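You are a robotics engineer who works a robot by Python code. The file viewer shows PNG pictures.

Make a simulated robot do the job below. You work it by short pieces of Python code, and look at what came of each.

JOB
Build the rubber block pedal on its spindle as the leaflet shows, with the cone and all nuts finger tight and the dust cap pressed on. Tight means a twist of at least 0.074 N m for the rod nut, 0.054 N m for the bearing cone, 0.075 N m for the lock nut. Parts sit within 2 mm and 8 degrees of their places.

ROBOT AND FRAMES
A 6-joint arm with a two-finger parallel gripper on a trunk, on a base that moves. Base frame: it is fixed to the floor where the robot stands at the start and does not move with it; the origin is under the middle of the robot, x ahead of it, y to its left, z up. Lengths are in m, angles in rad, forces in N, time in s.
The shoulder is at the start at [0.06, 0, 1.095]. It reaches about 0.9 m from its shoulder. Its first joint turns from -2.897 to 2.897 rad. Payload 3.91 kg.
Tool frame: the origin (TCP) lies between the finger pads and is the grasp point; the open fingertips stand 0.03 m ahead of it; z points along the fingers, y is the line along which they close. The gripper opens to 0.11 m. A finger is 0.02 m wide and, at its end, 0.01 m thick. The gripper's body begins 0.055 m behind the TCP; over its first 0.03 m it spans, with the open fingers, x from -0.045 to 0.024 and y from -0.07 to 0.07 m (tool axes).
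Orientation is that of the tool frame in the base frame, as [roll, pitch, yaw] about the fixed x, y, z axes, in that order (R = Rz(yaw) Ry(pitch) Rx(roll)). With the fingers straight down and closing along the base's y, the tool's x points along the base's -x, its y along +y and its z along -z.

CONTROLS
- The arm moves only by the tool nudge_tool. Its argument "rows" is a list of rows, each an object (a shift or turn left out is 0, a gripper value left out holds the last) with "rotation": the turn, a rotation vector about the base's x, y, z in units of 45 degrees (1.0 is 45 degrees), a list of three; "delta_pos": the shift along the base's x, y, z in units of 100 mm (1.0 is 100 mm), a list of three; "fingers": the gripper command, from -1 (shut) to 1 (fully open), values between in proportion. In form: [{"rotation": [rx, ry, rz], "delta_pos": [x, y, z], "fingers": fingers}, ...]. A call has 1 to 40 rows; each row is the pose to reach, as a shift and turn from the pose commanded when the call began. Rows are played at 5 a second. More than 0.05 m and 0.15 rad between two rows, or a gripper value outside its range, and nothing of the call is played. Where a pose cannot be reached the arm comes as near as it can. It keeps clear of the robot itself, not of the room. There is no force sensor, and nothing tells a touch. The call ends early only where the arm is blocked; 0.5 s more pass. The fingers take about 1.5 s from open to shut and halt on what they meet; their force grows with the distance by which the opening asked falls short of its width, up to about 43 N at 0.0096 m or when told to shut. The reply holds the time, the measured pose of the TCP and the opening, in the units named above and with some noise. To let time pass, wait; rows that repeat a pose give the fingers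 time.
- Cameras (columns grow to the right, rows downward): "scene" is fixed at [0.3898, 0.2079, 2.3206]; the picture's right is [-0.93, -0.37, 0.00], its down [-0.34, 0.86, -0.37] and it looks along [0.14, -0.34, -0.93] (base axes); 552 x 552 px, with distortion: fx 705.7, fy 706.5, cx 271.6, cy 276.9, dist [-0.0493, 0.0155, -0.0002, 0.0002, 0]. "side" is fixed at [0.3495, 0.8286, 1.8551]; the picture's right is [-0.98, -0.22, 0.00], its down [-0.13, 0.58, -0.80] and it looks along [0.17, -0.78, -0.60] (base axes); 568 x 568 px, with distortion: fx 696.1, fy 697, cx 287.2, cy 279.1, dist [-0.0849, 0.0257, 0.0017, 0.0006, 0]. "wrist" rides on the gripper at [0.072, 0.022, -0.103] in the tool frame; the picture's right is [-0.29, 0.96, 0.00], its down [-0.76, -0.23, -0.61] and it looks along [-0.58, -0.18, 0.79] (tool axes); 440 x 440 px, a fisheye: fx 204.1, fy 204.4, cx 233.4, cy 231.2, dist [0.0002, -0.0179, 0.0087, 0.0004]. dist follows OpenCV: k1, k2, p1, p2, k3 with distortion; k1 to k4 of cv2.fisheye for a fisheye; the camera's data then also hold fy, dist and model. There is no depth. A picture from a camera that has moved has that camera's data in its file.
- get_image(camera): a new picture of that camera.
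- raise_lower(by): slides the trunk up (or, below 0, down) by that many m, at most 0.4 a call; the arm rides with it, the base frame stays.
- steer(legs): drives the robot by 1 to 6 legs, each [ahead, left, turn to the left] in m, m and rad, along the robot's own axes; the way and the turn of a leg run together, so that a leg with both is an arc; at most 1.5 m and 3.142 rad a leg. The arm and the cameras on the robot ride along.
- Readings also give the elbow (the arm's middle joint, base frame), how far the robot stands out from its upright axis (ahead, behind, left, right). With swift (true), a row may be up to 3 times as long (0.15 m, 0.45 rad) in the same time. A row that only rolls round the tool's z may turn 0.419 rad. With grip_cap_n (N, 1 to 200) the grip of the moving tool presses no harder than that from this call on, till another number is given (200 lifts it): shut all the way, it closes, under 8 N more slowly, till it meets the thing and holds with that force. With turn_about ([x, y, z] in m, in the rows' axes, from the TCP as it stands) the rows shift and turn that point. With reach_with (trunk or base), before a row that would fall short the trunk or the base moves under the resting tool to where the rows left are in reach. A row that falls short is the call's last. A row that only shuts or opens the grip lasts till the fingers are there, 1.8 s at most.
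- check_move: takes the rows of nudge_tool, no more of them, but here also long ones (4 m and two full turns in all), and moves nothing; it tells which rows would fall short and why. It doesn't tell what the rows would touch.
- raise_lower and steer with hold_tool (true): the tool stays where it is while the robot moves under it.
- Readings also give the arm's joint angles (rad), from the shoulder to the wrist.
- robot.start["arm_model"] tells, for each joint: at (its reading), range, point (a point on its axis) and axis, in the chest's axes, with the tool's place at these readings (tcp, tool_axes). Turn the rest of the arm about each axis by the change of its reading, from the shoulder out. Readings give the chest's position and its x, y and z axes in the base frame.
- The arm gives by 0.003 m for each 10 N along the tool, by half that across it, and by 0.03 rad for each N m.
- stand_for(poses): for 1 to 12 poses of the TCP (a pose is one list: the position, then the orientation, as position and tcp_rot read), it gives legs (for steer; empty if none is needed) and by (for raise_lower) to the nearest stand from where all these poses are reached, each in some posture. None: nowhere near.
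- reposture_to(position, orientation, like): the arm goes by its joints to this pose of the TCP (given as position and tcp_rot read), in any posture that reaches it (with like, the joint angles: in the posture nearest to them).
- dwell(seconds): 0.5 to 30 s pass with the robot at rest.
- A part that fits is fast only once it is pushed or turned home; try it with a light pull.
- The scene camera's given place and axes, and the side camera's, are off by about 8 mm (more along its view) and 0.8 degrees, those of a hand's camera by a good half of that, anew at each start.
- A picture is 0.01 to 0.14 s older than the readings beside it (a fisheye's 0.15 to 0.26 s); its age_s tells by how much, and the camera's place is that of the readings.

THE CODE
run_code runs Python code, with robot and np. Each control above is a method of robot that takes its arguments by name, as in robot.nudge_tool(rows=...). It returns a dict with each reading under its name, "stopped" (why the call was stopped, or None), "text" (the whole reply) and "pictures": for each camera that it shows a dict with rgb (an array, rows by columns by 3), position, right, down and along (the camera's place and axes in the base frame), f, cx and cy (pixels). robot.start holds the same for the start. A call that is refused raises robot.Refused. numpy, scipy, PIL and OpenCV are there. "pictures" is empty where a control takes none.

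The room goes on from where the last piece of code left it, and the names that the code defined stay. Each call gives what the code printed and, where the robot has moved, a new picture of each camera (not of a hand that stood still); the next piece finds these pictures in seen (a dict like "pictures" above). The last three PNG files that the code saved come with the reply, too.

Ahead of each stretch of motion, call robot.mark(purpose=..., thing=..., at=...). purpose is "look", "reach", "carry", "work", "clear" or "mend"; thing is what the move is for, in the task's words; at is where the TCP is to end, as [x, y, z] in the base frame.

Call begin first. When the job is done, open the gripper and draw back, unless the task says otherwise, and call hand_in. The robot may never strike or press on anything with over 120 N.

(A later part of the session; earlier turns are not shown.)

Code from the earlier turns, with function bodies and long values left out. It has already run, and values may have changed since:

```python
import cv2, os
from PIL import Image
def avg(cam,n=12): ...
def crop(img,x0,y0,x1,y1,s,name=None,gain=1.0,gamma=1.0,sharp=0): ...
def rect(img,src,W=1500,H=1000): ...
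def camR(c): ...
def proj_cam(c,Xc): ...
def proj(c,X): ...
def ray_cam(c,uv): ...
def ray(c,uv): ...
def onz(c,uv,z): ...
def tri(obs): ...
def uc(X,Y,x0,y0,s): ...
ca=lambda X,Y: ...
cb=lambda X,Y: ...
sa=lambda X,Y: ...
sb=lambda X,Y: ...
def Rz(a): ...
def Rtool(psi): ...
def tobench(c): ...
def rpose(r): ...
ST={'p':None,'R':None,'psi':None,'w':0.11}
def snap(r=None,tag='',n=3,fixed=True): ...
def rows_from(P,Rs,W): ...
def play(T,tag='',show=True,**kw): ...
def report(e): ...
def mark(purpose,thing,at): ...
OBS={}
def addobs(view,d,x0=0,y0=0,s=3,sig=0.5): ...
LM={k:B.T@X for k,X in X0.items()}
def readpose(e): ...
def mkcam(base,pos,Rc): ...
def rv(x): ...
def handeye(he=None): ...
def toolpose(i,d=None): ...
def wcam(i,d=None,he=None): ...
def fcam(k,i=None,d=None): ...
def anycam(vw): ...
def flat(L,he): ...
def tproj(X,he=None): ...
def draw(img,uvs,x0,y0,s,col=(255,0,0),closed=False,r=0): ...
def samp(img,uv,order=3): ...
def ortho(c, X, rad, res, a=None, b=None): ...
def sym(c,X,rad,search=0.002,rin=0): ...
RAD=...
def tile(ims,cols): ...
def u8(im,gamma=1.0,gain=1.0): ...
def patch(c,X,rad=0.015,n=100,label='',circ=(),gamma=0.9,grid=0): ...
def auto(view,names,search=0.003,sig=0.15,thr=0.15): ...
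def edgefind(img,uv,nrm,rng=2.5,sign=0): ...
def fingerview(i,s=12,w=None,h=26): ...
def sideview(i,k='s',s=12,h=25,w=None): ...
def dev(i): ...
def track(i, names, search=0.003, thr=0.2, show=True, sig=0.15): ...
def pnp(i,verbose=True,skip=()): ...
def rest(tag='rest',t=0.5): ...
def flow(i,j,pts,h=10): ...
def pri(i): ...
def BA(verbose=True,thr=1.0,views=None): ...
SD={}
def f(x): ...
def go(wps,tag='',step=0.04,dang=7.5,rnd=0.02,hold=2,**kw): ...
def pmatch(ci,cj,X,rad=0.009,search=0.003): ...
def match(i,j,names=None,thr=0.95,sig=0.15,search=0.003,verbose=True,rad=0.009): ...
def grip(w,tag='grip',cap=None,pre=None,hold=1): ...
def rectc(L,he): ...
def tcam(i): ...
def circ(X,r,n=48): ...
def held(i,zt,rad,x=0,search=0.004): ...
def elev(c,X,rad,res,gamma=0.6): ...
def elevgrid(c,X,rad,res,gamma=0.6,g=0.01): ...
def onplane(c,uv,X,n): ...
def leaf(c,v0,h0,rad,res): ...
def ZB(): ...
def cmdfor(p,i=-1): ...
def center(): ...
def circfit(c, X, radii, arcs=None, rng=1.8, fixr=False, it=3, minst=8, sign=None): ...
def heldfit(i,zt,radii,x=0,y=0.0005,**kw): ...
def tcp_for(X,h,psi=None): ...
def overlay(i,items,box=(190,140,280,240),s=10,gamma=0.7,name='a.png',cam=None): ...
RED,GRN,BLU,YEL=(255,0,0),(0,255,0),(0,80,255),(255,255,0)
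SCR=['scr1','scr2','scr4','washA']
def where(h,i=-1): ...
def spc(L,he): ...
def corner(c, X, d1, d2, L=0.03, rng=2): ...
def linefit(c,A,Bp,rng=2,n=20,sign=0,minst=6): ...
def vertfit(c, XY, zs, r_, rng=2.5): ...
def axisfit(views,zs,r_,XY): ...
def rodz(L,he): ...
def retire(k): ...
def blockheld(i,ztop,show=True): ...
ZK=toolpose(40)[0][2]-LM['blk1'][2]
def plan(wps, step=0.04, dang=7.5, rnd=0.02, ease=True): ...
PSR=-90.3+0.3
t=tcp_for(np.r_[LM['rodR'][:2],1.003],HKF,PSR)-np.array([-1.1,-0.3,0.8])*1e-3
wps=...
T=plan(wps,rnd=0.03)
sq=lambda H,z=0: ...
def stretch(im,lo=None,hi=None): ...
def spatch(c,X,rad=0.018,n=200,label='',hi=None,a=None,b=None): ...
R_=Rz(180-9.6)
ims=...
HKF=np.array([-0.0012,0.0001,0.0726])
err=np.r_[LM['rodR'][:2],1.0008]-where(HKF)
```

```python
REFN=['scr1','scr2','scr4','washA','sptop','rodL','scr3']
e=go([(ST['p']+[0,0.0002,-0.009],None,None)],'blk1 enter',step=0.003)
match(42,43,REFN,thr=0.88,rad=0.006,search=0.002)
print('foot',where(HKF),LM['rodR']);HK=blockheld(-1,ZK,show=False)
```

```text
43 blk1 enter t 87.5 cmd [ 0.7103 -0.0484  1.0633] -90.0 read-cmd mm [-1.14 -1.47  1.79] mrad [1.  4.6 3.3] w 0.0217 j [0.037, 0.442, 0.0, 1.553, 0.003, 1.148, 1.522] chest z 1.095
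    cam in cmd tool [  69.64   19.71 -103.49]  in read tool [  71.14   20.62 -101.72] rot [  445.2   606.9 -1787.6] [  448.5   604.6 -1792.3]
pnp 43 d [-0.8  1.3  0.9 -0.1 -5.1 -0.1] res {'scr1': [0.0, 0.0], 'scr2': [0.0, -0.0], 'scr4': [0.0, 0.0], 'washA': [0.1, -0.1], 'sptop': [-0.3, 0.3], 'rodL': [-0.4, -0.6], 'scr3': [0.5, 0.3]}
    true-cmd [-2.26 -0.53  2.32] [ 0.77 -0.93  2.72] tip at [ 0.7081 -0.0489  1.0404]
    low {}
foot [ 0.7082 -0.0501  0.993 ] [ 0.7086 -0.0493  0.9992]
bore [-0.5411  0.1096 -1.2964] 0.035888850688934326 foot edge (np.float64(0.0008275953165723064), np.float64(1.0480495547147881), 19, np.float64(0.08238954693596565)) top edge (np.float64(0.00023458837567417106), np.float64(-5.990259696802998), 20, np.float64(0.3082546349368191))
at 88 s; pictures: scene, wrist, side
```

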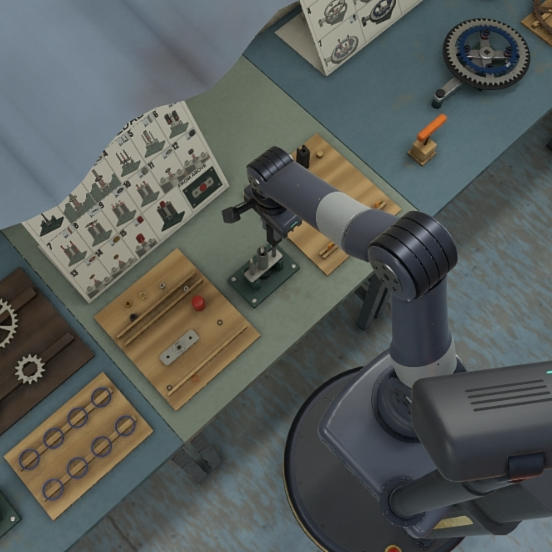

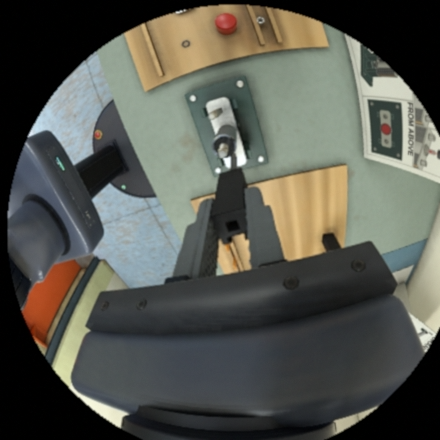

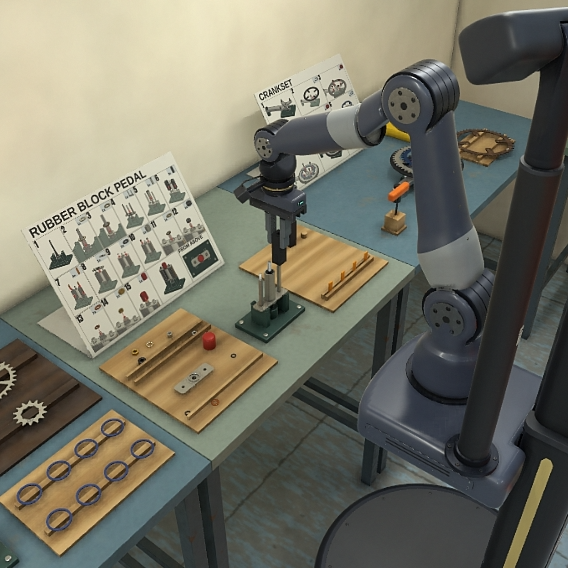

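```python
for j in (42,43):
    for k in('sptop','rodL'):OBS.pop((j,k),None)
e=go([(ST['p']+[0,0.0005,-0.016],None,None)],'blk1 shank',step=0.004)
ims=track(-1,SCR+['scr3'],thr=0.1,search=0.0015)
print('foot',where(HKF),LM['rodR']);HK=blockheld(-1,ZK,show=False)
```

```text
44 blk1 shank t 89.2 cmd [ 0.7103 -0.0479  1.0473] -90.0 read-cmd mm [-1.63 -0.21  1.09] mrad [-1.   2.6  3.2] w 0.0217 j [0.031, 0.468, 0.0, 1.578, 0.0, 1.098, 1.529] chest z 1.095
    cam in cmd tool [  72.37   20.96 -102.29]  in read tool [  72.41   22.56 -101.33] rot [  448.4   605.8 -1787.1] [  448.5   603.9 -1791.3]
pnp 44 d [-0.2  0.2  0.2  1.   0.5 -0.8] res {'scr1': [-0.0, 0.1], 'scr2': [-0.1, -0.0], 'scr4': [0.0, 0.0], 'washA': [0.0, -0.1]}
    true-cmd [-1.14  0.26  0.73] [0.18 2.65 2.63] tip at [ 0.7091 -0.0476  1.0228]
foot [ 0.7091 -0.0488  0.9754] [ 0.7086 -0.0493  0.9992]
bore [-0.5343  0.1091 -1.2964] 0.040886878967285156 foot edge (np.float64(0.0011470334727006531), np.float64(0.11827276937929417), 19, np.float64(0.10545522419028612)) top edge (np.float64(0.00011098177995798395), np.float64(-5.274568274979537), 20, np.float64(0.21154224281374848))
at 89 s; pictures: scene, wrist, side
```

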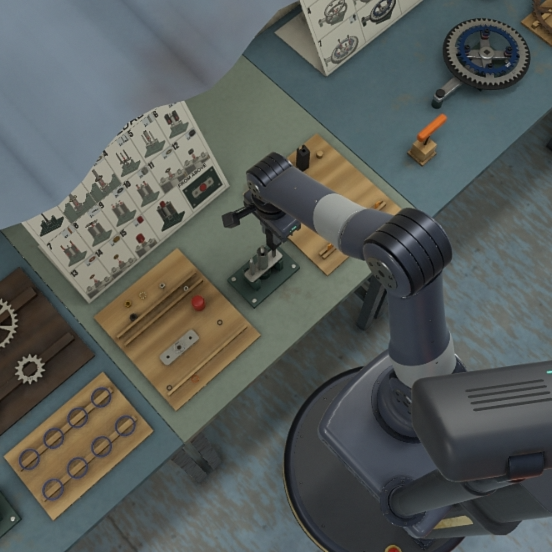

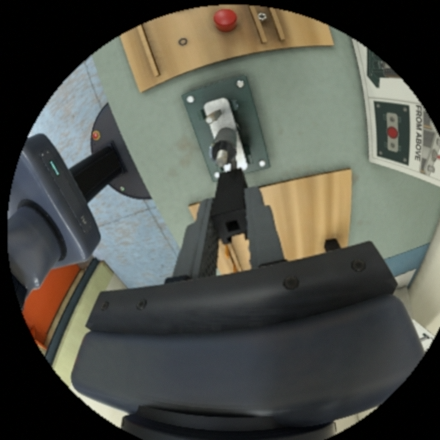

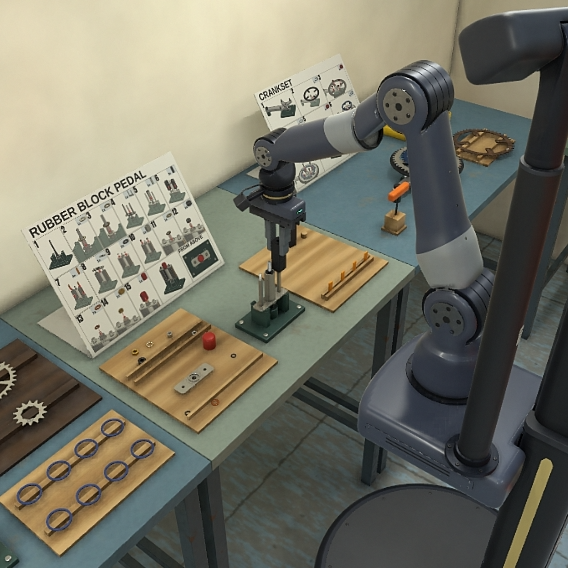

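```python
q=ST['p']+[-0.0003,-0.0003,0]
e=go([(q+[0,0,-0.055],None,None,0.012),(q+[0,0,-0.0635],None,None,0.004)],'blk1 seat',rnd=0.002)
ims=track(-1,SCR,thr=0.1,search=0.0015)
print('foot',where(HKF),LM['rodR'])
_=overlay(-1,[('t',sq(HKF),RED),('t',sq(HKF,-0.0735),BLU),('w',circ(LM['rodR'],0.003),GRN),('w',circ(LM['rodL'],0.003),GRN),('w',circ(LM['sptop'],0.004),GRN)],box=(150,70,290,250),s=7,gamma=0.6)
```

```text
45 blk1 seat t 91.5 cmd [ 0.71   -0.0482  0.9838] -90.0 read-cmd mm [-3.16  0.44  0.59] mrad [ 0.  -1.6  1.2] w 0.0217 j [0.031, 0.567, 0.0, 1.651, 0.0, 0.922, 1.529] chest z 1.095
    cam in cmd tool [  72.21   18.38 -104.69]  in read tool [  71.73   21.79 -104.07] rot [  450.4   604.1 -1788.8] [  449.1   605.9 -1789.4]
pnp 45 d [ 0.3  0.1  0.9  1.8 -0.6  0.1] res {'scr1': [-0.1, 0.0], 'scr2': [-0.0, 0.2], 'scr4': [0.1, 0.0], 'washA': [0.0, -0.3]}
    true-cmd [-2.56  0.46  2.24] [ 1.18 -1.91  2.1 ] tip at [ 0.7075 -0.0477  0.9609]
foot [ 0.7077 -0.0489  0.9135] [ 0.7086 -0.0493  0.9992]
at 92 s; pictures: scene, wrist, side, a.png
```

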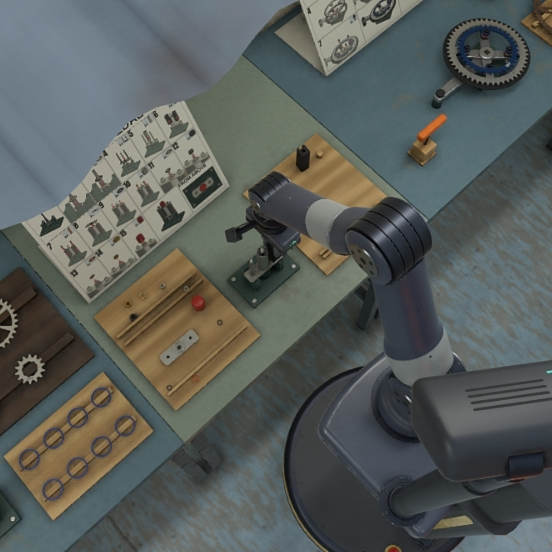

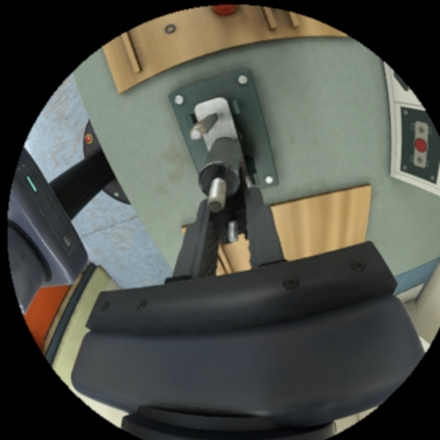

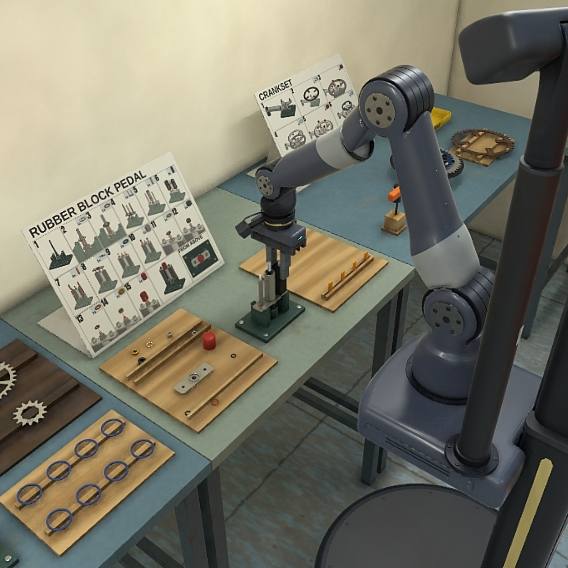

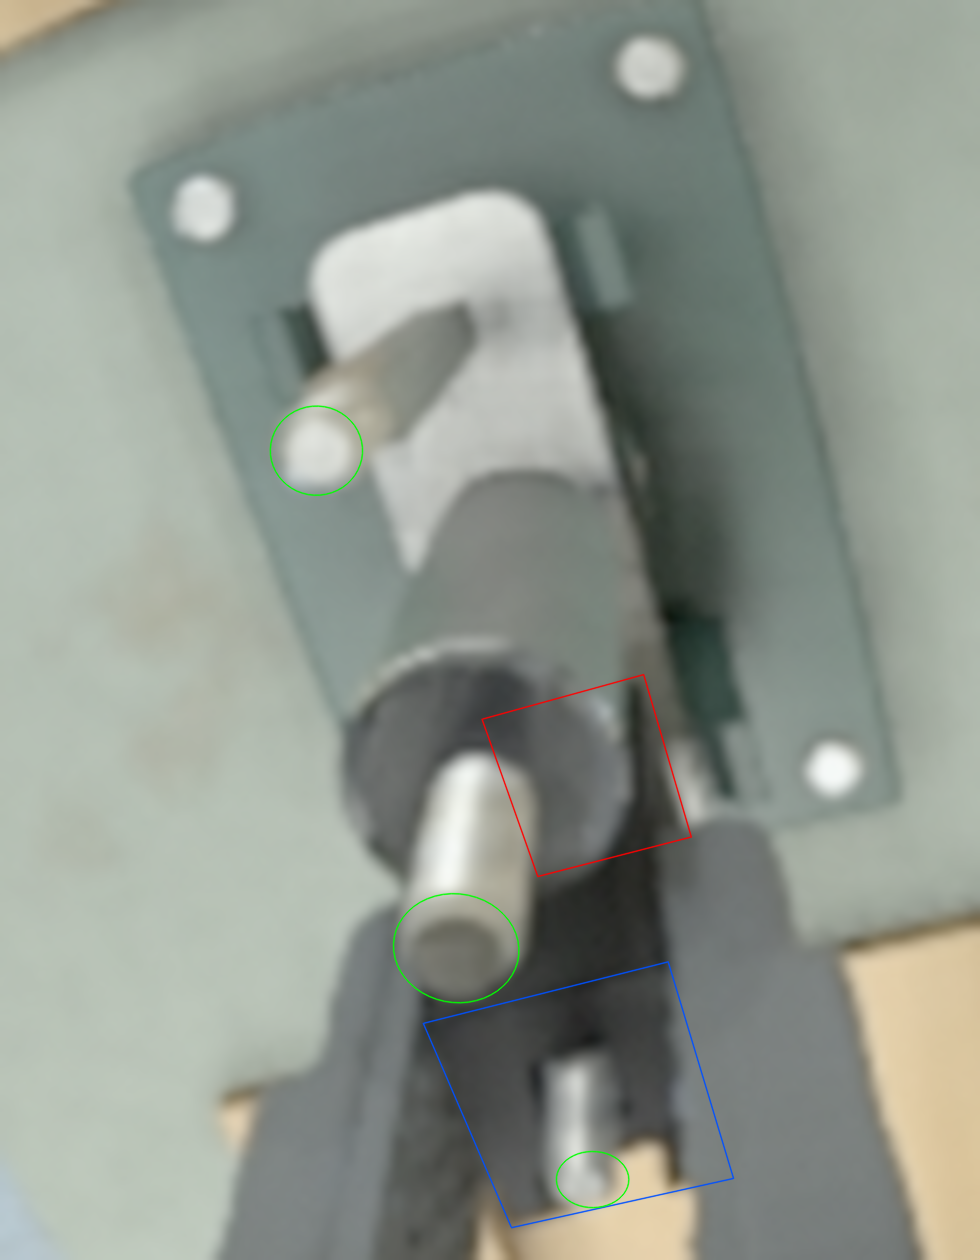

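```python
addobs(45,dict(sptop=(457,950),rodL=(317,451)),150,70,7,0.25);pnp(45,False)
mark('clear','rubber block',[0.71,-0.0482,1.05])
e=grip(0.032,'blk1 release',hold=0)
b=LM['blk2']
mark('reach','rubber block',[b[0],b[1],0.935])
e=go([([0.7095,-0.0482,1.07],None,None),([b[0]+0.0008,b[1]+0.0003,1.02],-9.0,None),([b[0]+0.0008,b[1]+0.0003,0.985],None,None),([b[0]+0.0008,b[1]+0.0003,0.972],None,None,0.006)],'blk2 hover',rnd=0.025)
crop(e['w']['rgb'],60,10,400,290,4,'a.png',gamma=0.7)
```

```text
46 blk1 release t 92.3 cmd [ 0.71   -0.0482  0.9838] -90.0 read-cmd mm [-2.61  0.7   1.99] mrad [-0.   0.6  1.2] w 0.0314 j [0.033, 0.567, 0.0, 1.651, 0.0, 0.922, 1.529] chest z 1.095
    cam in cmd tool [  72.12   18.2  -103.49]  in read tool [  71.4    20.84 -101.51] rot [  450.2   605.  -1789.2] [  450.4   604.8 -1790.6]
47 blk2 hover t 96.7 cmd [ 0.8443 -0.269   0.972 ] -9.0 read-cmd mm [-0.74 -0.38  0.7 ] mrad [-0.1  3.1 -6.5] w 0.0314 j [0.396, 1.021, 0.0, 0.86, 0.0, 1.262, -0.243] chest z 1.0941
    cam in cmd tool [  73.3    22.13 -104.  ]  in read tool [  73.08   22.09 -103.09] rot [  444.3   604.3 -1795.8] [  448.9   603.9 -1789.5]
at 97 s; pictures: scene, wrist, side, a.png
```

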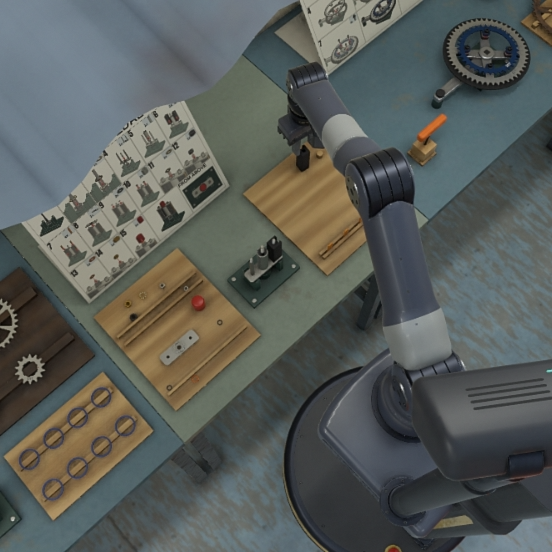

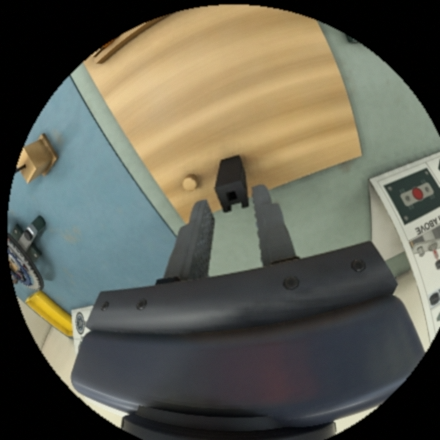

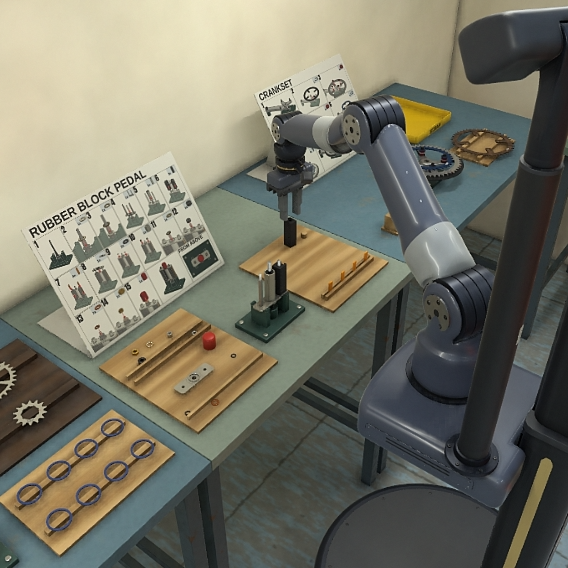

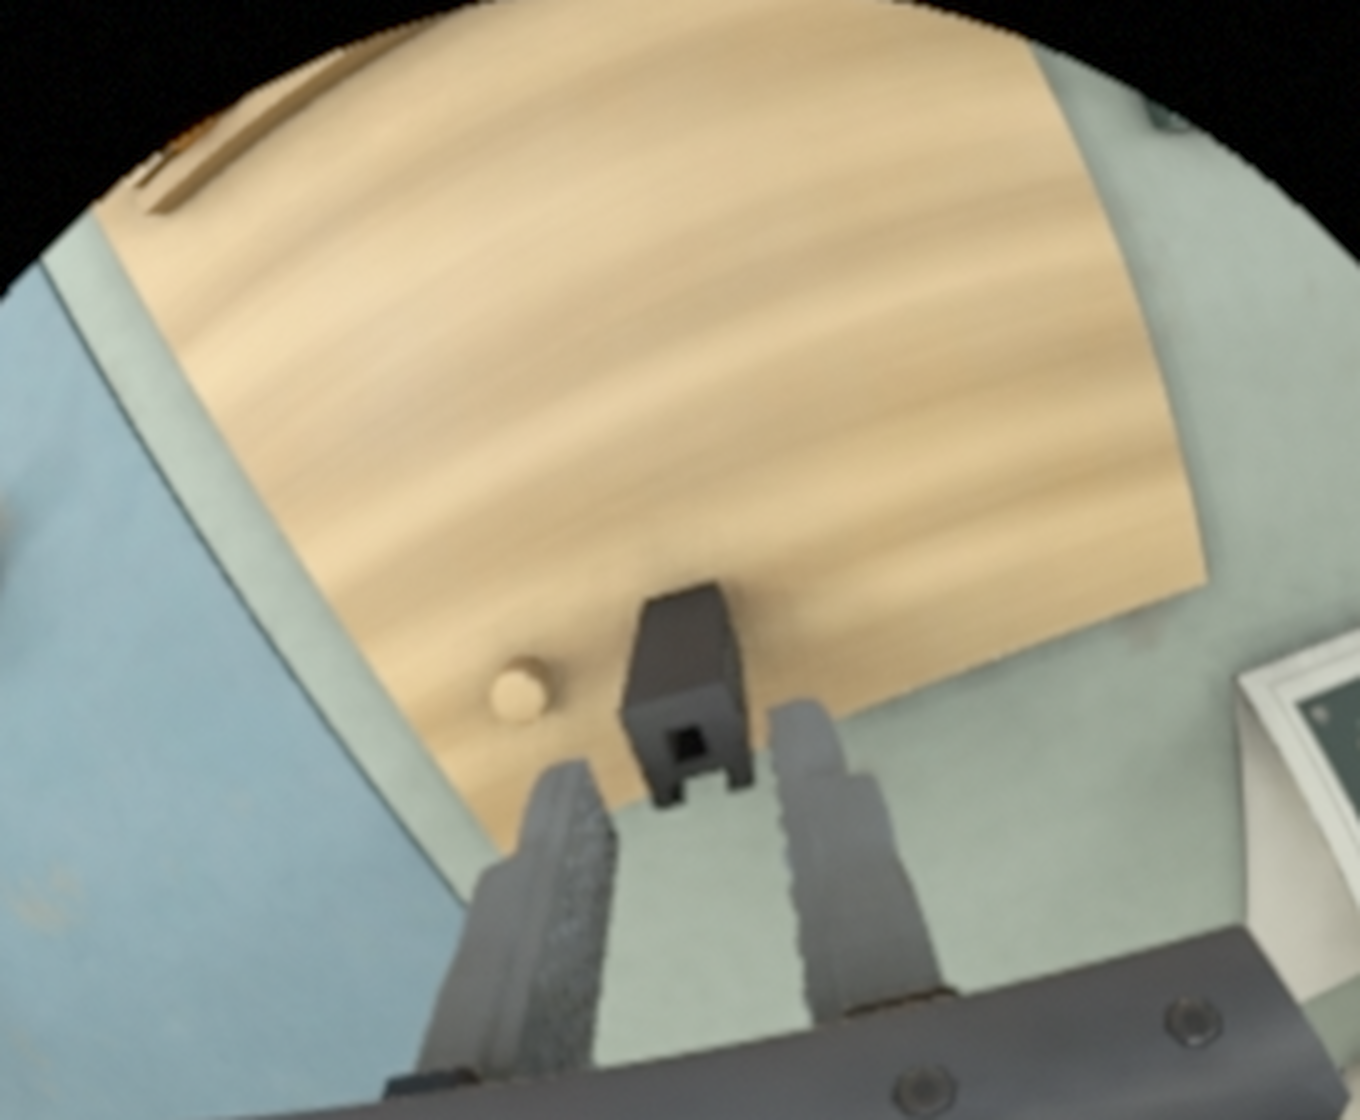

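```python
addobs(47,dict(b2c1=(1208,581),blk2=(686,743)),60,10,4,0.3);pnp(47)
LM['peg']=np.r_[LM['barrel'][:2],0.872];RAD['peg']=0.008
addobs(47,dict(peg=(519,696)),60,10,4,0.4);addobs(38,dict(peg=(334,892)),60,10,4,0.4)
LM['peg']=tri([(wcam(47),OBS[(47,'peg')][0]),(wcam(38),OBS[(38,'peg')][0])])[0];print(LM['peg'])
e=go([([b[0]+0.0008,b[1]+0.0003,0.9335],None,None)],'blk2 down',step=0.012,hold=1)
match(47,48,['b2c1','blk2','peg'],thr=0.85,rad=0.008)
e=grip(0.0,'blk2 grip',cap=20,hold=2)
match(48,49,['b2c1','peg'],thr=0.85,rad=0.008)
ZK2=toolpose(49)[0][2]-LM['blk2'][2];print(ZK2,toolpose(48)[0][2]-LM['blk2'][2])
HK2=blockheld(49,ZK2)
```

```text
pnp 47 d [ 1.1  0.1 -0.4 -1.7 -0.7 -1.7] res {'b2c1': [-0.5, 0.3], 'blk2': [0.3, -0.0]}
    true-cmd [-0.1   0.25  0.64] [-1.53  2.26 -7.15] tip at [ 0.8442 -0.2688  0.9474]
[ 0.8375 -0.3196  0.8729]
48 blk2 down t 98.0 cmd [ 0.8443 -0.269   0.9335] -9.0 read-cmd mm [-0.42 -0.12  1.6 ] mrad [-0.1  3.1 -6.5] w 0.0314 j [0.398, 1.073, 0.0, 0.883, 0.0, 1.187, -0.243] chest z 1.0941
    cam in cmd tool [  72.55   21.19 -102.5 ]  in read tool [  72.59   20.85 -100.7 ] rot [  444.7   602.6 -1796. ] [  449.3   602.1 -1789.7]
pnp 48 d [ 1.1  0.2  0.5 -0.7  0.9 -1.4] res {'b2c1': [-0.1, 0.1], 'blk2': [0.4, 0.3], 'peg': [-0.6, -0.5]}
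    true-cmd [0.3  0.03 1.2 ] [ 0.14  4.08 -6.66] tip at [ 0.8445 -0.2689  0.9095]
    low {}
49 blk2 grip t 99.4 cmd [ 0.8443 -0.269   0.9335] -9.0 read-cmd mm [-0.42 -0.12 -0.1 ] mrad [-3.1  3.5 -5.5] w 0.0218 j [0.394, 1.07, 0.0, 0.892, -0.003, 1.18, -0.239] chest z 1.0941
    cam in cmd tool [  73.63   20.82 -103.5 ]  in read tool [  73.65   20.24 -103.45] rot [  446.2   611.9 -1795.3] [  452.7   609.1 -1791.1]
pnp 49 d [ 0.4  0.1 -0.3  0.1 -0.4 -1.3] res {'b2c1': [-0.2, 0.2], 'peg': [0.3, -0.2]}
    true-cmd [-0.83 -0.49  0.2 ] [-3.52  0.44 -7.08] tip at [ 0.8435 -0.2695  0.9085]
    low {}
-0.0015211833519888085 -0.000523231769765764
bore [-0.6189  0.3402 -1.5212] 0.2853217124938965 foot edge (np.float64(-0.0004087233826929698), np.float64(1.188919149814291), 20, np.float64(0.05275302997141048)) top edge (np.float64(0.0009546335778629795), np.float64(4.806181166997838), 4, np.float64(0.053630688925083395))
at 99 s; pictures: scene, wrist, side, a.png
```

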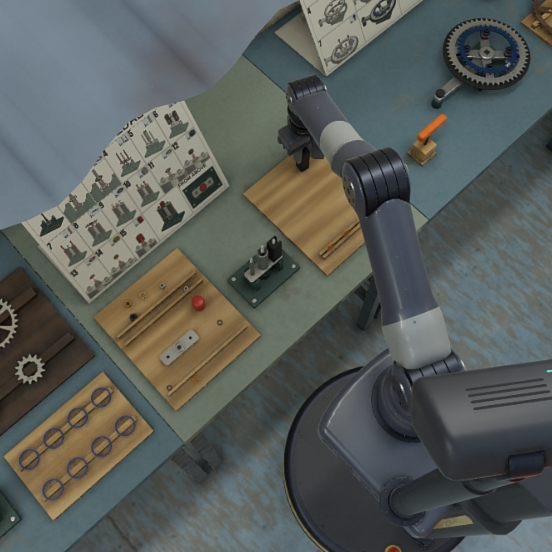

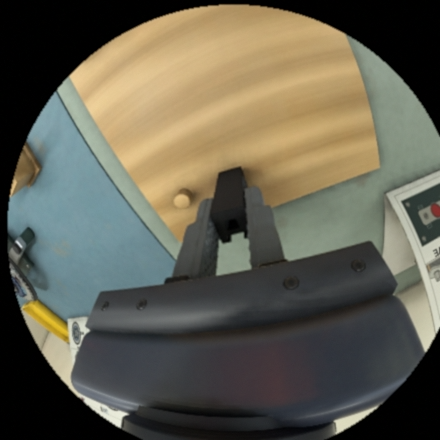

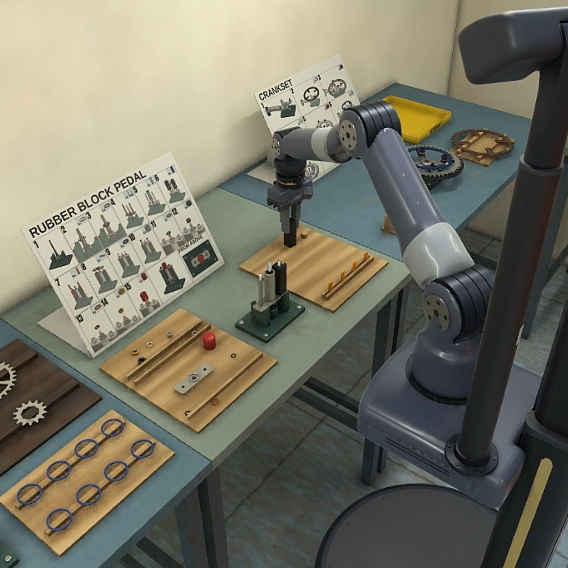

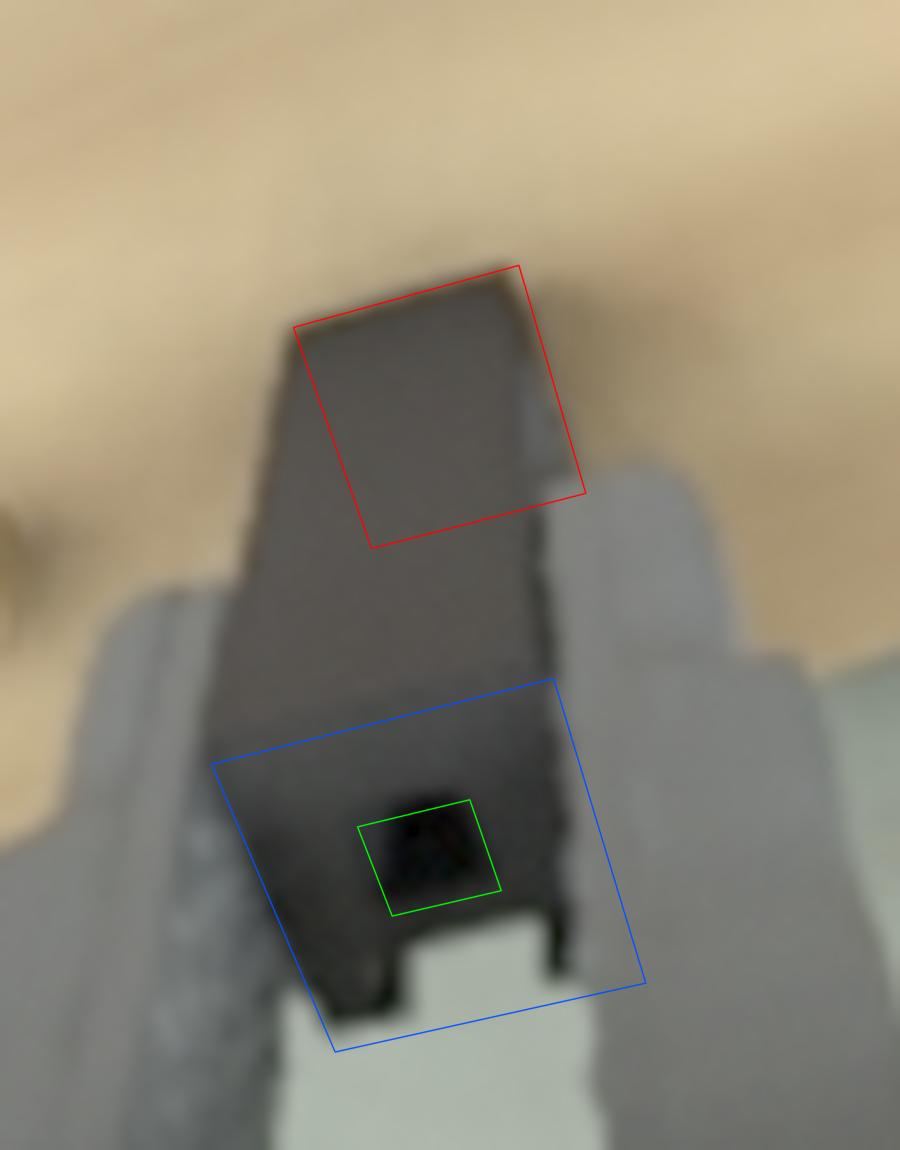

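```python
retire('blk2')
HKF2=np.array([0.0000,0.0001,0.0724])
PSL=89.9
t=tcp_for(np.r_[LM['rodL'][:2],1.0025],HKF2,PSL)-np.array([-1.0,0.0,0.8])*1e-3
mark('carry','rubber block',[t[0],t[1],0.987])
wps=[(ST['p']+[0,0,0.10],None,None),([t[0]+0.025,t[1]-0.06,1.118],75,None),([t[0],t[1],1.118],PSL,None),(t+[0,0,0.016],None,None),(t,None,None,0.004)]
e=go(wps,'blk2 over rod',rnd=0.025)
ims=track(-1,['scr1','scr2','scr3','scr4','sptop'],thr=0.1,search=0.002)
print('err',(np.r_[LM['rodL'][:2],1.0025]-where(HKF2))*1e3)
HK=blockheld(-1,ZK,show=False)
_=overlay(-1,[('t',sq(HKF2),RED),('w',circ(LM['rodR'],0.003),GRN),('w',circ(LM['rodL'],0.003),GRN),('w',circ(LM['sptop'],0.004),GRN)],box=(180,70,290,250),s=7,gamma=0.6)
```

```text
50 blk2 over rod t 104.7 cmd [0.7094 0.0125 1.0741] 89.9 read-cmd mm [-2.53  0.43 -0.6 ] mrad [-1.   5.6 -2.4] w 0.0218 j [-0.11, 0.431, 0.0, 1.536, 0.002, 1.178, -1.464] chest z 1.0937
    cam in cmd tool [  72.66   24.78 -102.2 ]  in read tool [  73.23   22.65 -102.6 ] rot [  452.1   603.4 -1793.5] [  449.8   608.2 -1789. ]
pnp 50 d [ 0.6  0.6  1.3  1.9 -1.7  0.2] res {'scr1': [-0.1, 0.1], 'scr2': [0.2, 0.2], 'scr3': [-0.0, -0.1], 'scr4': [-0.1, -0.0]}
    true-cmd [-2.62  0.4   0.77] [ 2.39  3.01 -1.65] tip at [0.7067 0.0129 1.0497]
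err [ 1.837  -0.5695  0.0282]
bore [ 0.4425  0.0277 -1.2964] 0.015211224555969238 foot edge (np.float64(0.000467595995310946), np.float64(1.4628655493054488), 17, np.float64(0.05014860769808046)) top edge (np.float64(0.00027040877237362955), np.float64(0.9277188994097323), 20, np.float64(0.1117595818073506))
at 105 s; pictures: scene, wrist, side, a.png
```

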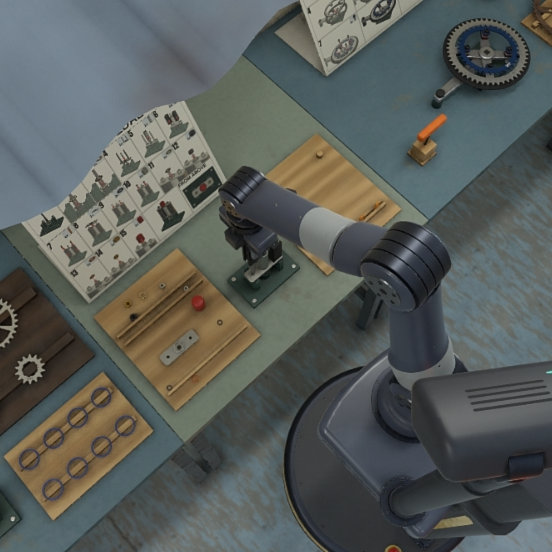

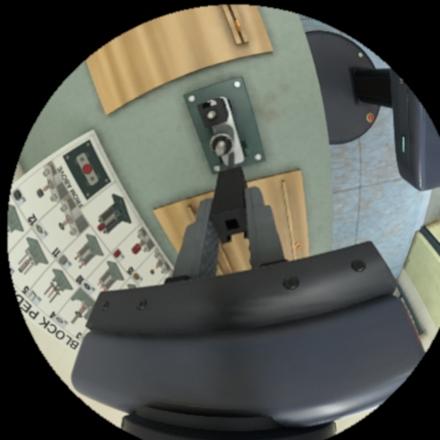

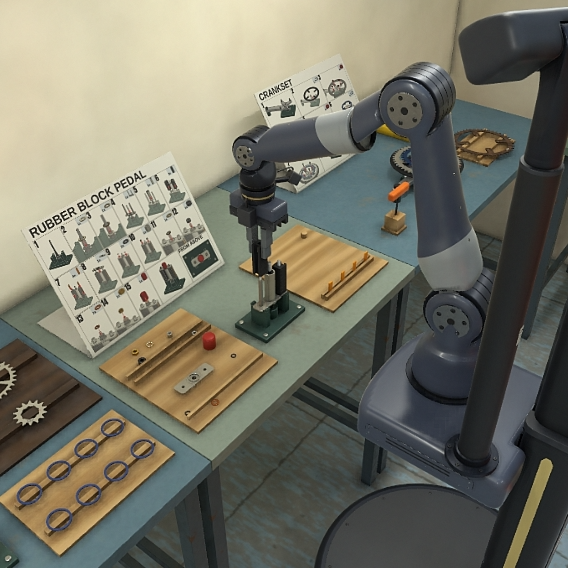

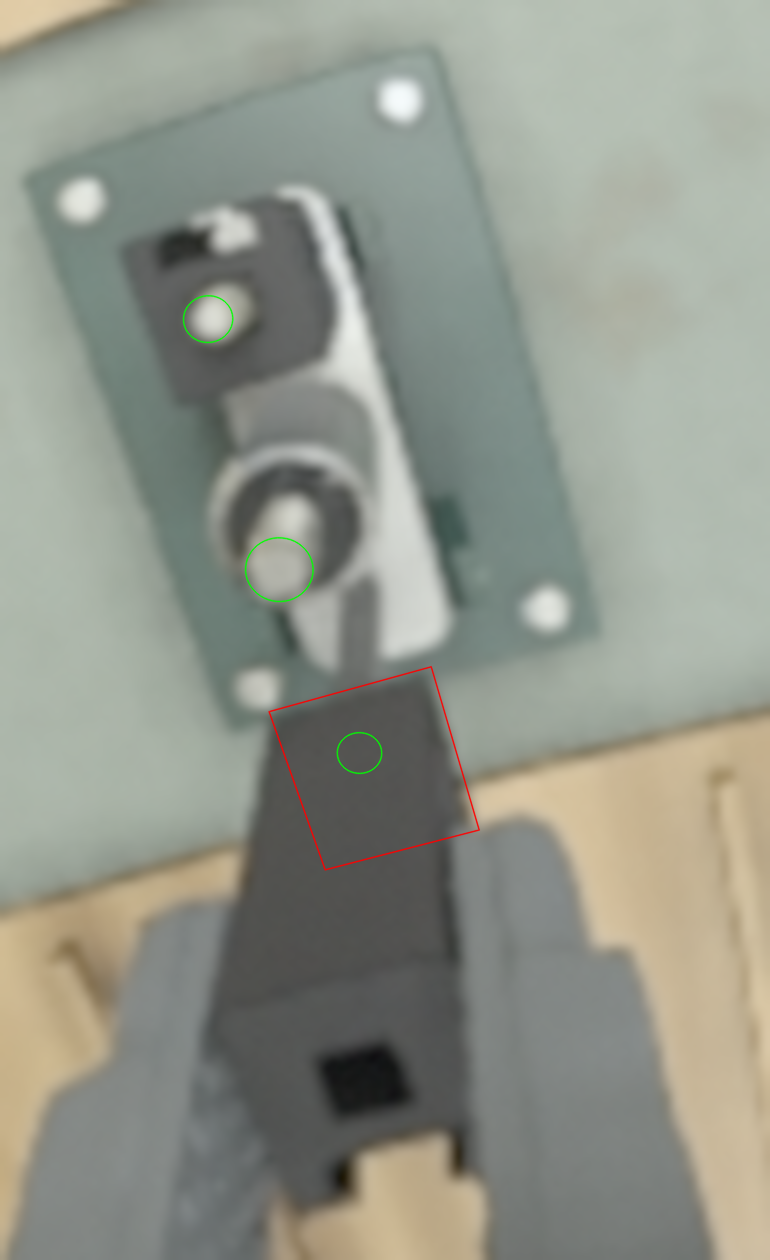

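```python
addobs(50,dict(sptop=(280,567),rodR=(212,318)),180,70,7,0.25)
import time;t0=time.time()
BA();print(time.time()-t0)
for k in ['sptop','rodL','rodR']:print(k,LM[k],SD[k]*1e3)
HK=blockheld(-1,ZK,show=False);HKb=blockheld(41,ZK,show=False)
print(dev(50));print('err',(np.r_[LM['rodL'][:2],1.0025]-where(HKF2))*1e3)
Image.fromarray(leaf(wcam(50),0.02,0.17,(0.14,0.13),0.0002)).save('a.png')
```

```text
cost 340.0 he [-1.9   1.05 -2.21  0.8   0.11  9.97] sd [0.21 0.19 0.01 0.81 0.63 0.64]
1 rms 0.43 [ 1.4  0.1  0.  -1.2 -0.6  0.5] [('nutA', [-0.4, 1.7])]
47 rms 0.21 [ 0.6  0.  -0.2 -0.7 -0.4 -0.9] []
48 rms 0.22 [ 0.5  0.3  0.6  0.1  0.2 -0.4] []
49 rms 0.13 [ 0.2  0.3 -0.1  0.2 -0.1 -0.1] []
50 rms 0.13 [ 0.7  0.4  0.9  1.3 -0.2  0.1] []
1.9123027324676514
sptop [ 0.7085 -0.0187  1.0124] [0.1586 0.1581 0.2126]
rodL [0.7083 0.0122 0.9992] [0.1785 0.1816 0.369 ]
rodR [ 0.7083 -0.0493  0.9994] [0.2103 0.2349 0.3817]
bore [ 0.1985 -0.1747 -1.2964] 0.015119731426239014 foot edge (np.float64(0.00042509480388937975), np.float64(1.4462564896515193), 17, np.float64(0.04984771373110873)) top edge (np.float64(0.0002862814773333875), np.float64(0.9117480537400157), 20, np.float64(0.11149443007988917))
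bore [-0.7999 -0.0782 -1.2964] 0.03527629375457764 foot edge (np.float64(0.0007720237472727885), np.float64(1.2744730903894523), 18, np.float64(0.07251135165626917)) top edge (np.float64(0.0006772900855645385), np.float64(-0.8237835735637237), 20, np.float64(0.12367174705110659))
(array([-2.5118,  0.2723,  0.4368]), array([ 1.7947,  4.5434, -1.7073]))
err [ 1.8173 -0.6593  0.3618]
at 105 s; pictures: a.png
```

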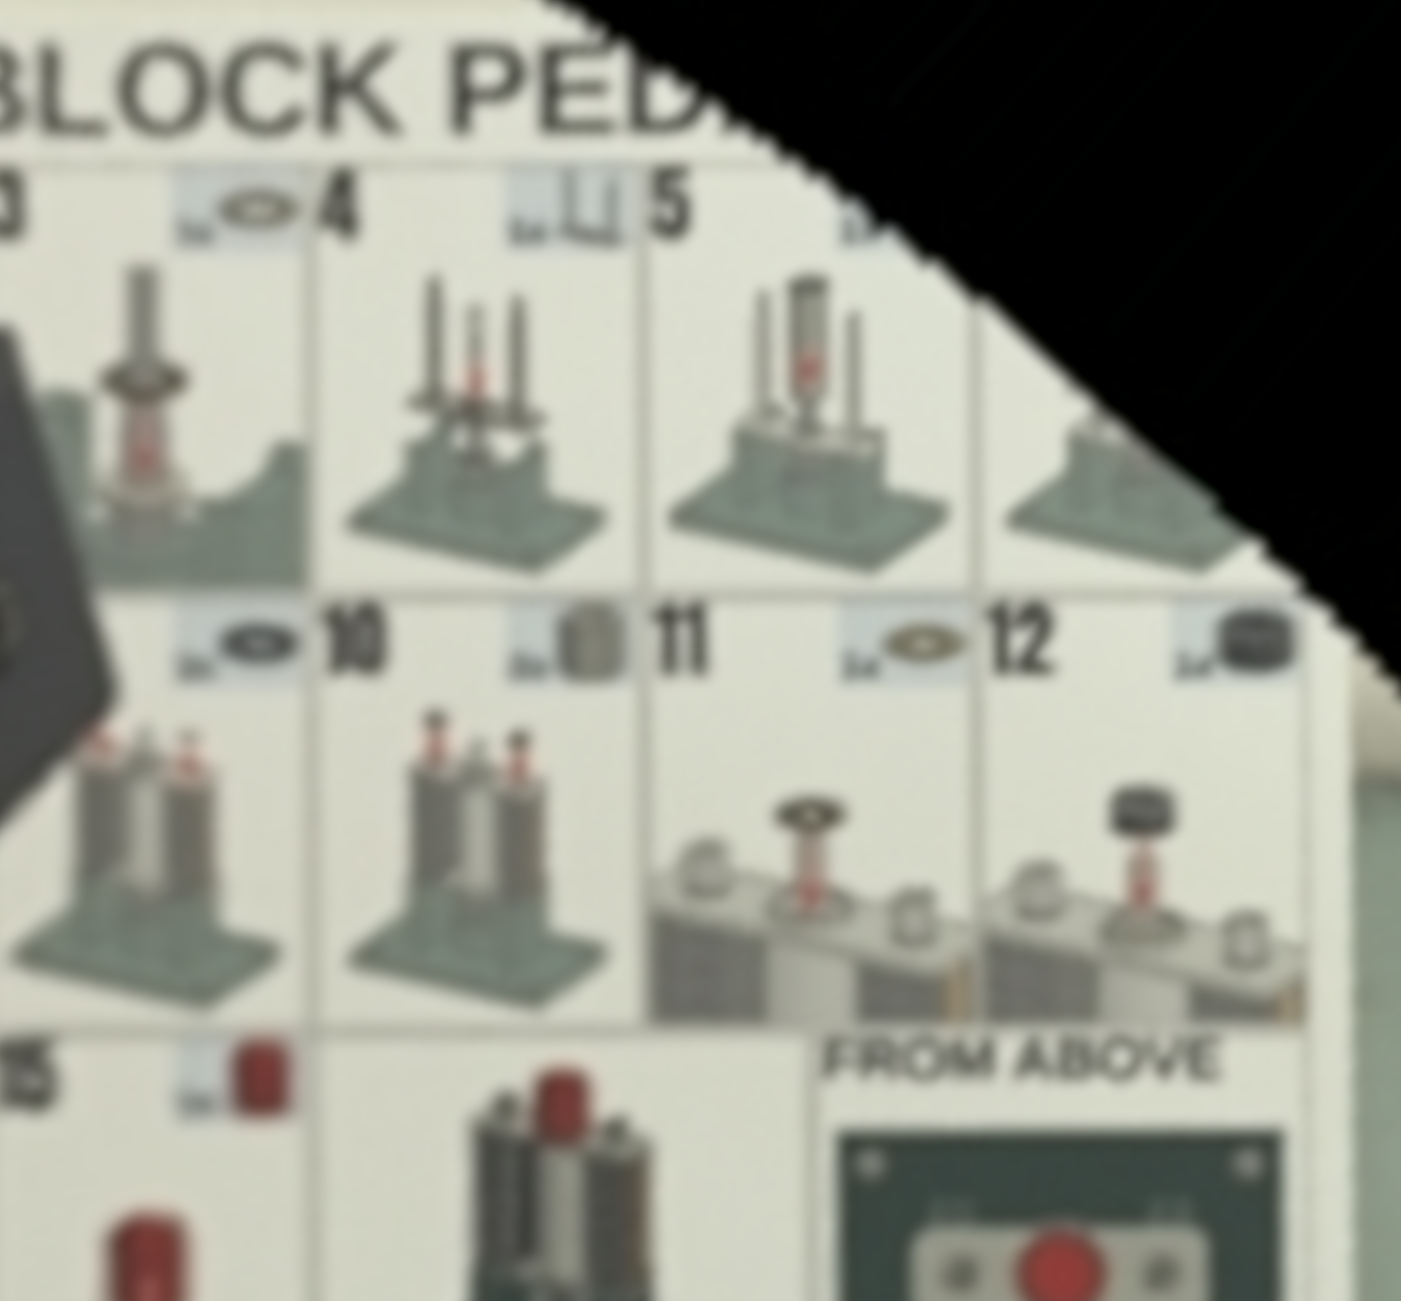

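```python
HKF2=np.array([0.0000,-0.00015,0.0722])
def align(target,h,gain=(1,1,1),tag='align',names=('scr1','scr2','scr3','scr4'),step=0.002,hold=3,extra=None):
    err=np.array(target)-where(h)
    e=go([(ST['p']+err*gain,None,None)],tag,step=step,hold=hold)
    track(-1,list(names),thr=0.1,search=0.0015)
    if extra:extra()
    print('err',(np.array(target)-where(h))*1e3);return e
e=align(np.r_[LM['rodL'][:2],1.001],HKF2,(0.6,0.8,1))
_=overlay(-1,[('t',sq(HKF2),RED),('w',circ(LM['rodR'],0.003),GRN),('w',circ(LM['rodL'],0.003),GRN),('w',circ(LM['sptop'],0.004),GRN)],box=(180,70,290,200),s=8,gamma=0.6)
```

```text
51 align t 106.0 cmd [0.7103 0.0119 1.0728] 89.9 read-cmd mm [-2.2  -0.33  1.24] mrad [-1.   5.6 -2.4] w 0.0218 j [-0.108, 0.433, 0.0, 1.536, 0.002, 1.178, -1.468] chest z 1.0937
    cam in cmd tool [  72.14   23.39 -103.14]  in read tool [  71.96   21.59 -101.71] rot [  453.3   605.3 -1792.8] [  450.9   610.1 -1788.3]
pnp 51 d [-0.3  0.   0.7  0.5  0.8 -0.3] res {'scr1': [-0.1, 0.4], 'scr2': [0.0, -0.0], 'scr3': [-0.0, -0.2], 'scr4': [0.1, -0.1]}
    true-cmd [-2.62 -0.19  1.66] [ 1.83  5.11 -2.05] tip at [0.7076 0.0118 1.0492]
err [ 0.7803  0.3298 -1.2266]
at 106 s; pictures: scene, wrist, side, a.png
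```

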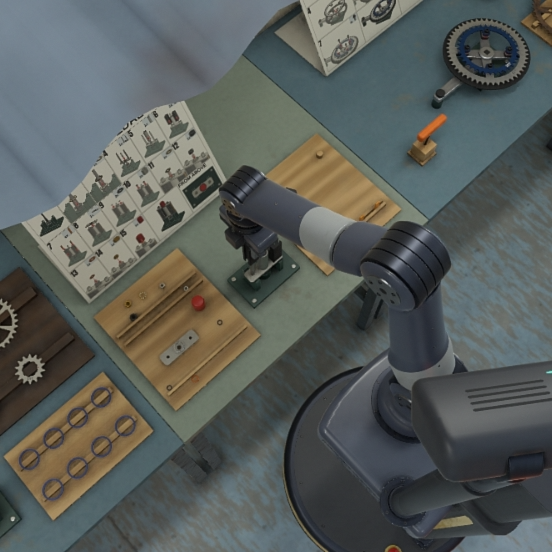

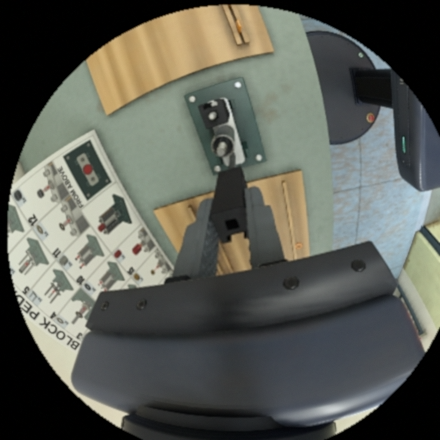

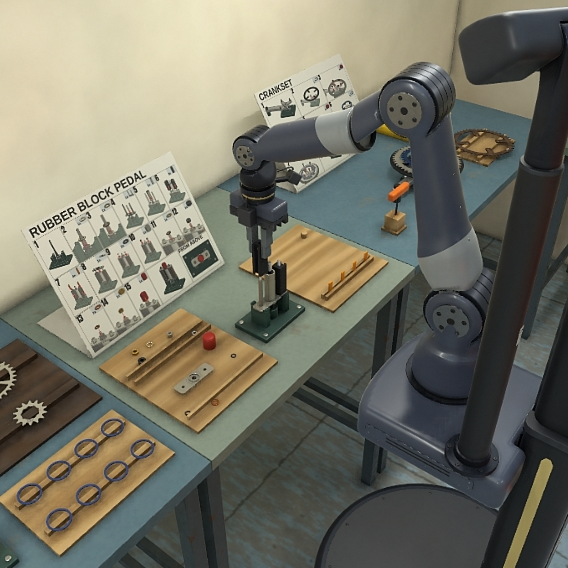

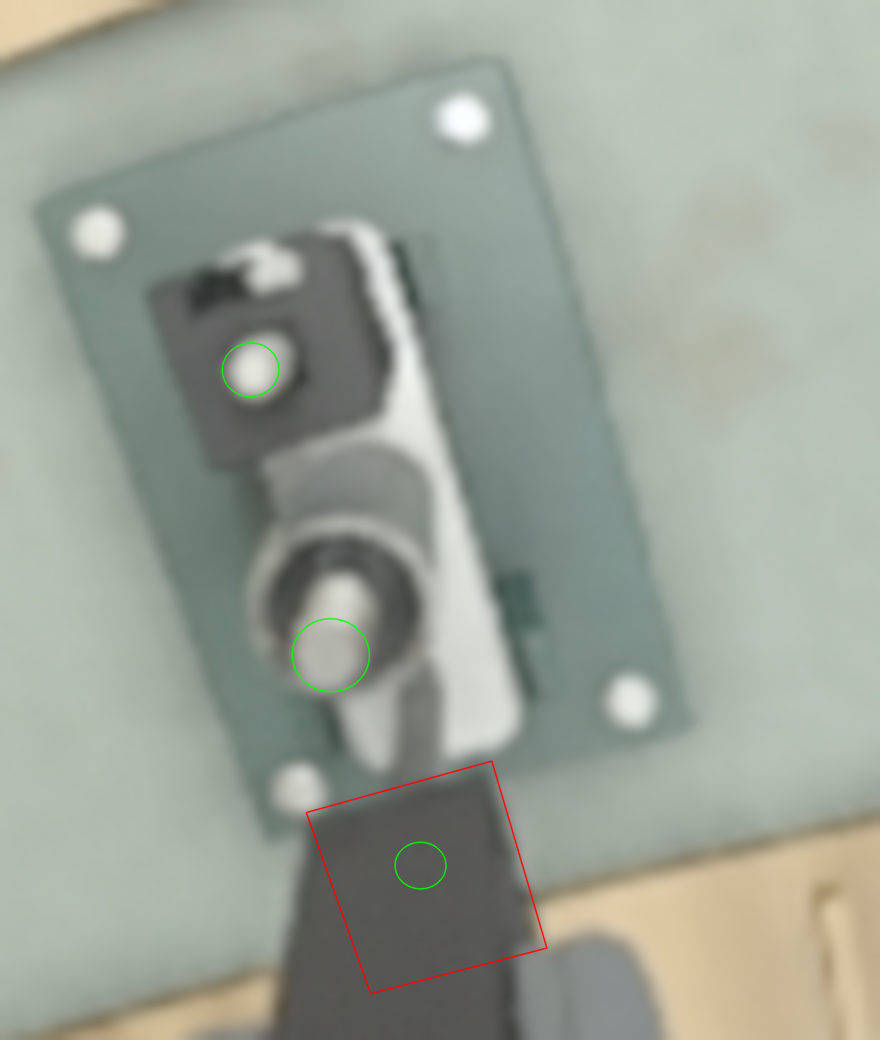

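```python
q=ST['p']+[0.0006,0.0003,0]
e=go([(q+[0,0,-0.001],None,None,0.002),(q+[0,0,-0.010],None,None,0.003)],'blk2 enter',rnd=0.0003)
ims=track(-1,['scr1','scr2','scr3','scr4'],thr=0.1,search=0.0015)
print('foot',where(HKF2),LM['rodL']);HK=blockheld(-1,ZK,show=False)
```

```text
52 blk2 enter t 107.7 cmd [0.7109 0.0122 1.0628] 89.9 read-cmd mm [ 0.29 -0.39  1.34] mrad [ 1.   5.6 -2.4] w 0.0218 j [-0.106, 0.452, 0.0, 1.541, 0.002, 1.152, -1.47] chest z 1.0937
    cam in cmd tool [  72.41   21.57 -104.44]  in read tool [  71.96   22.27 -103.05] rot [  456.2   601.9 -1794.4] [  452.    605.3 -1790.1]
pnp 52 d [-0.2 -0.1  0.2 -0.3  0.7 -0.3] res {'scr2': [-0.0, 0.1], 'scr3': [-0.0, -0.2], 'scr4': [0.1, 0.0]}
    true-cmd [-0.41 -0.48  1.86] [ 2.18  7.05 -2.1 ] tip at [0.7103 0.0118 1.0394]
foot [0.7102 0.0119 0.9924] [0.7083 0.0122 0.9992]
bore [ 0.1918 -0.1846 -1.2964] 0.017307817935943604 foot edge (np.float64(0.0004525063645895248), np.float64(1.2155950974187066), 19, np.float64(0.17180840772479375)) top edge (np.float64(0.0002819916436713035), np.float64(0.3271369162481624), 20, np.float64(0.08182652059416944))
at 108 s; pictures: scene, wrist, side
```

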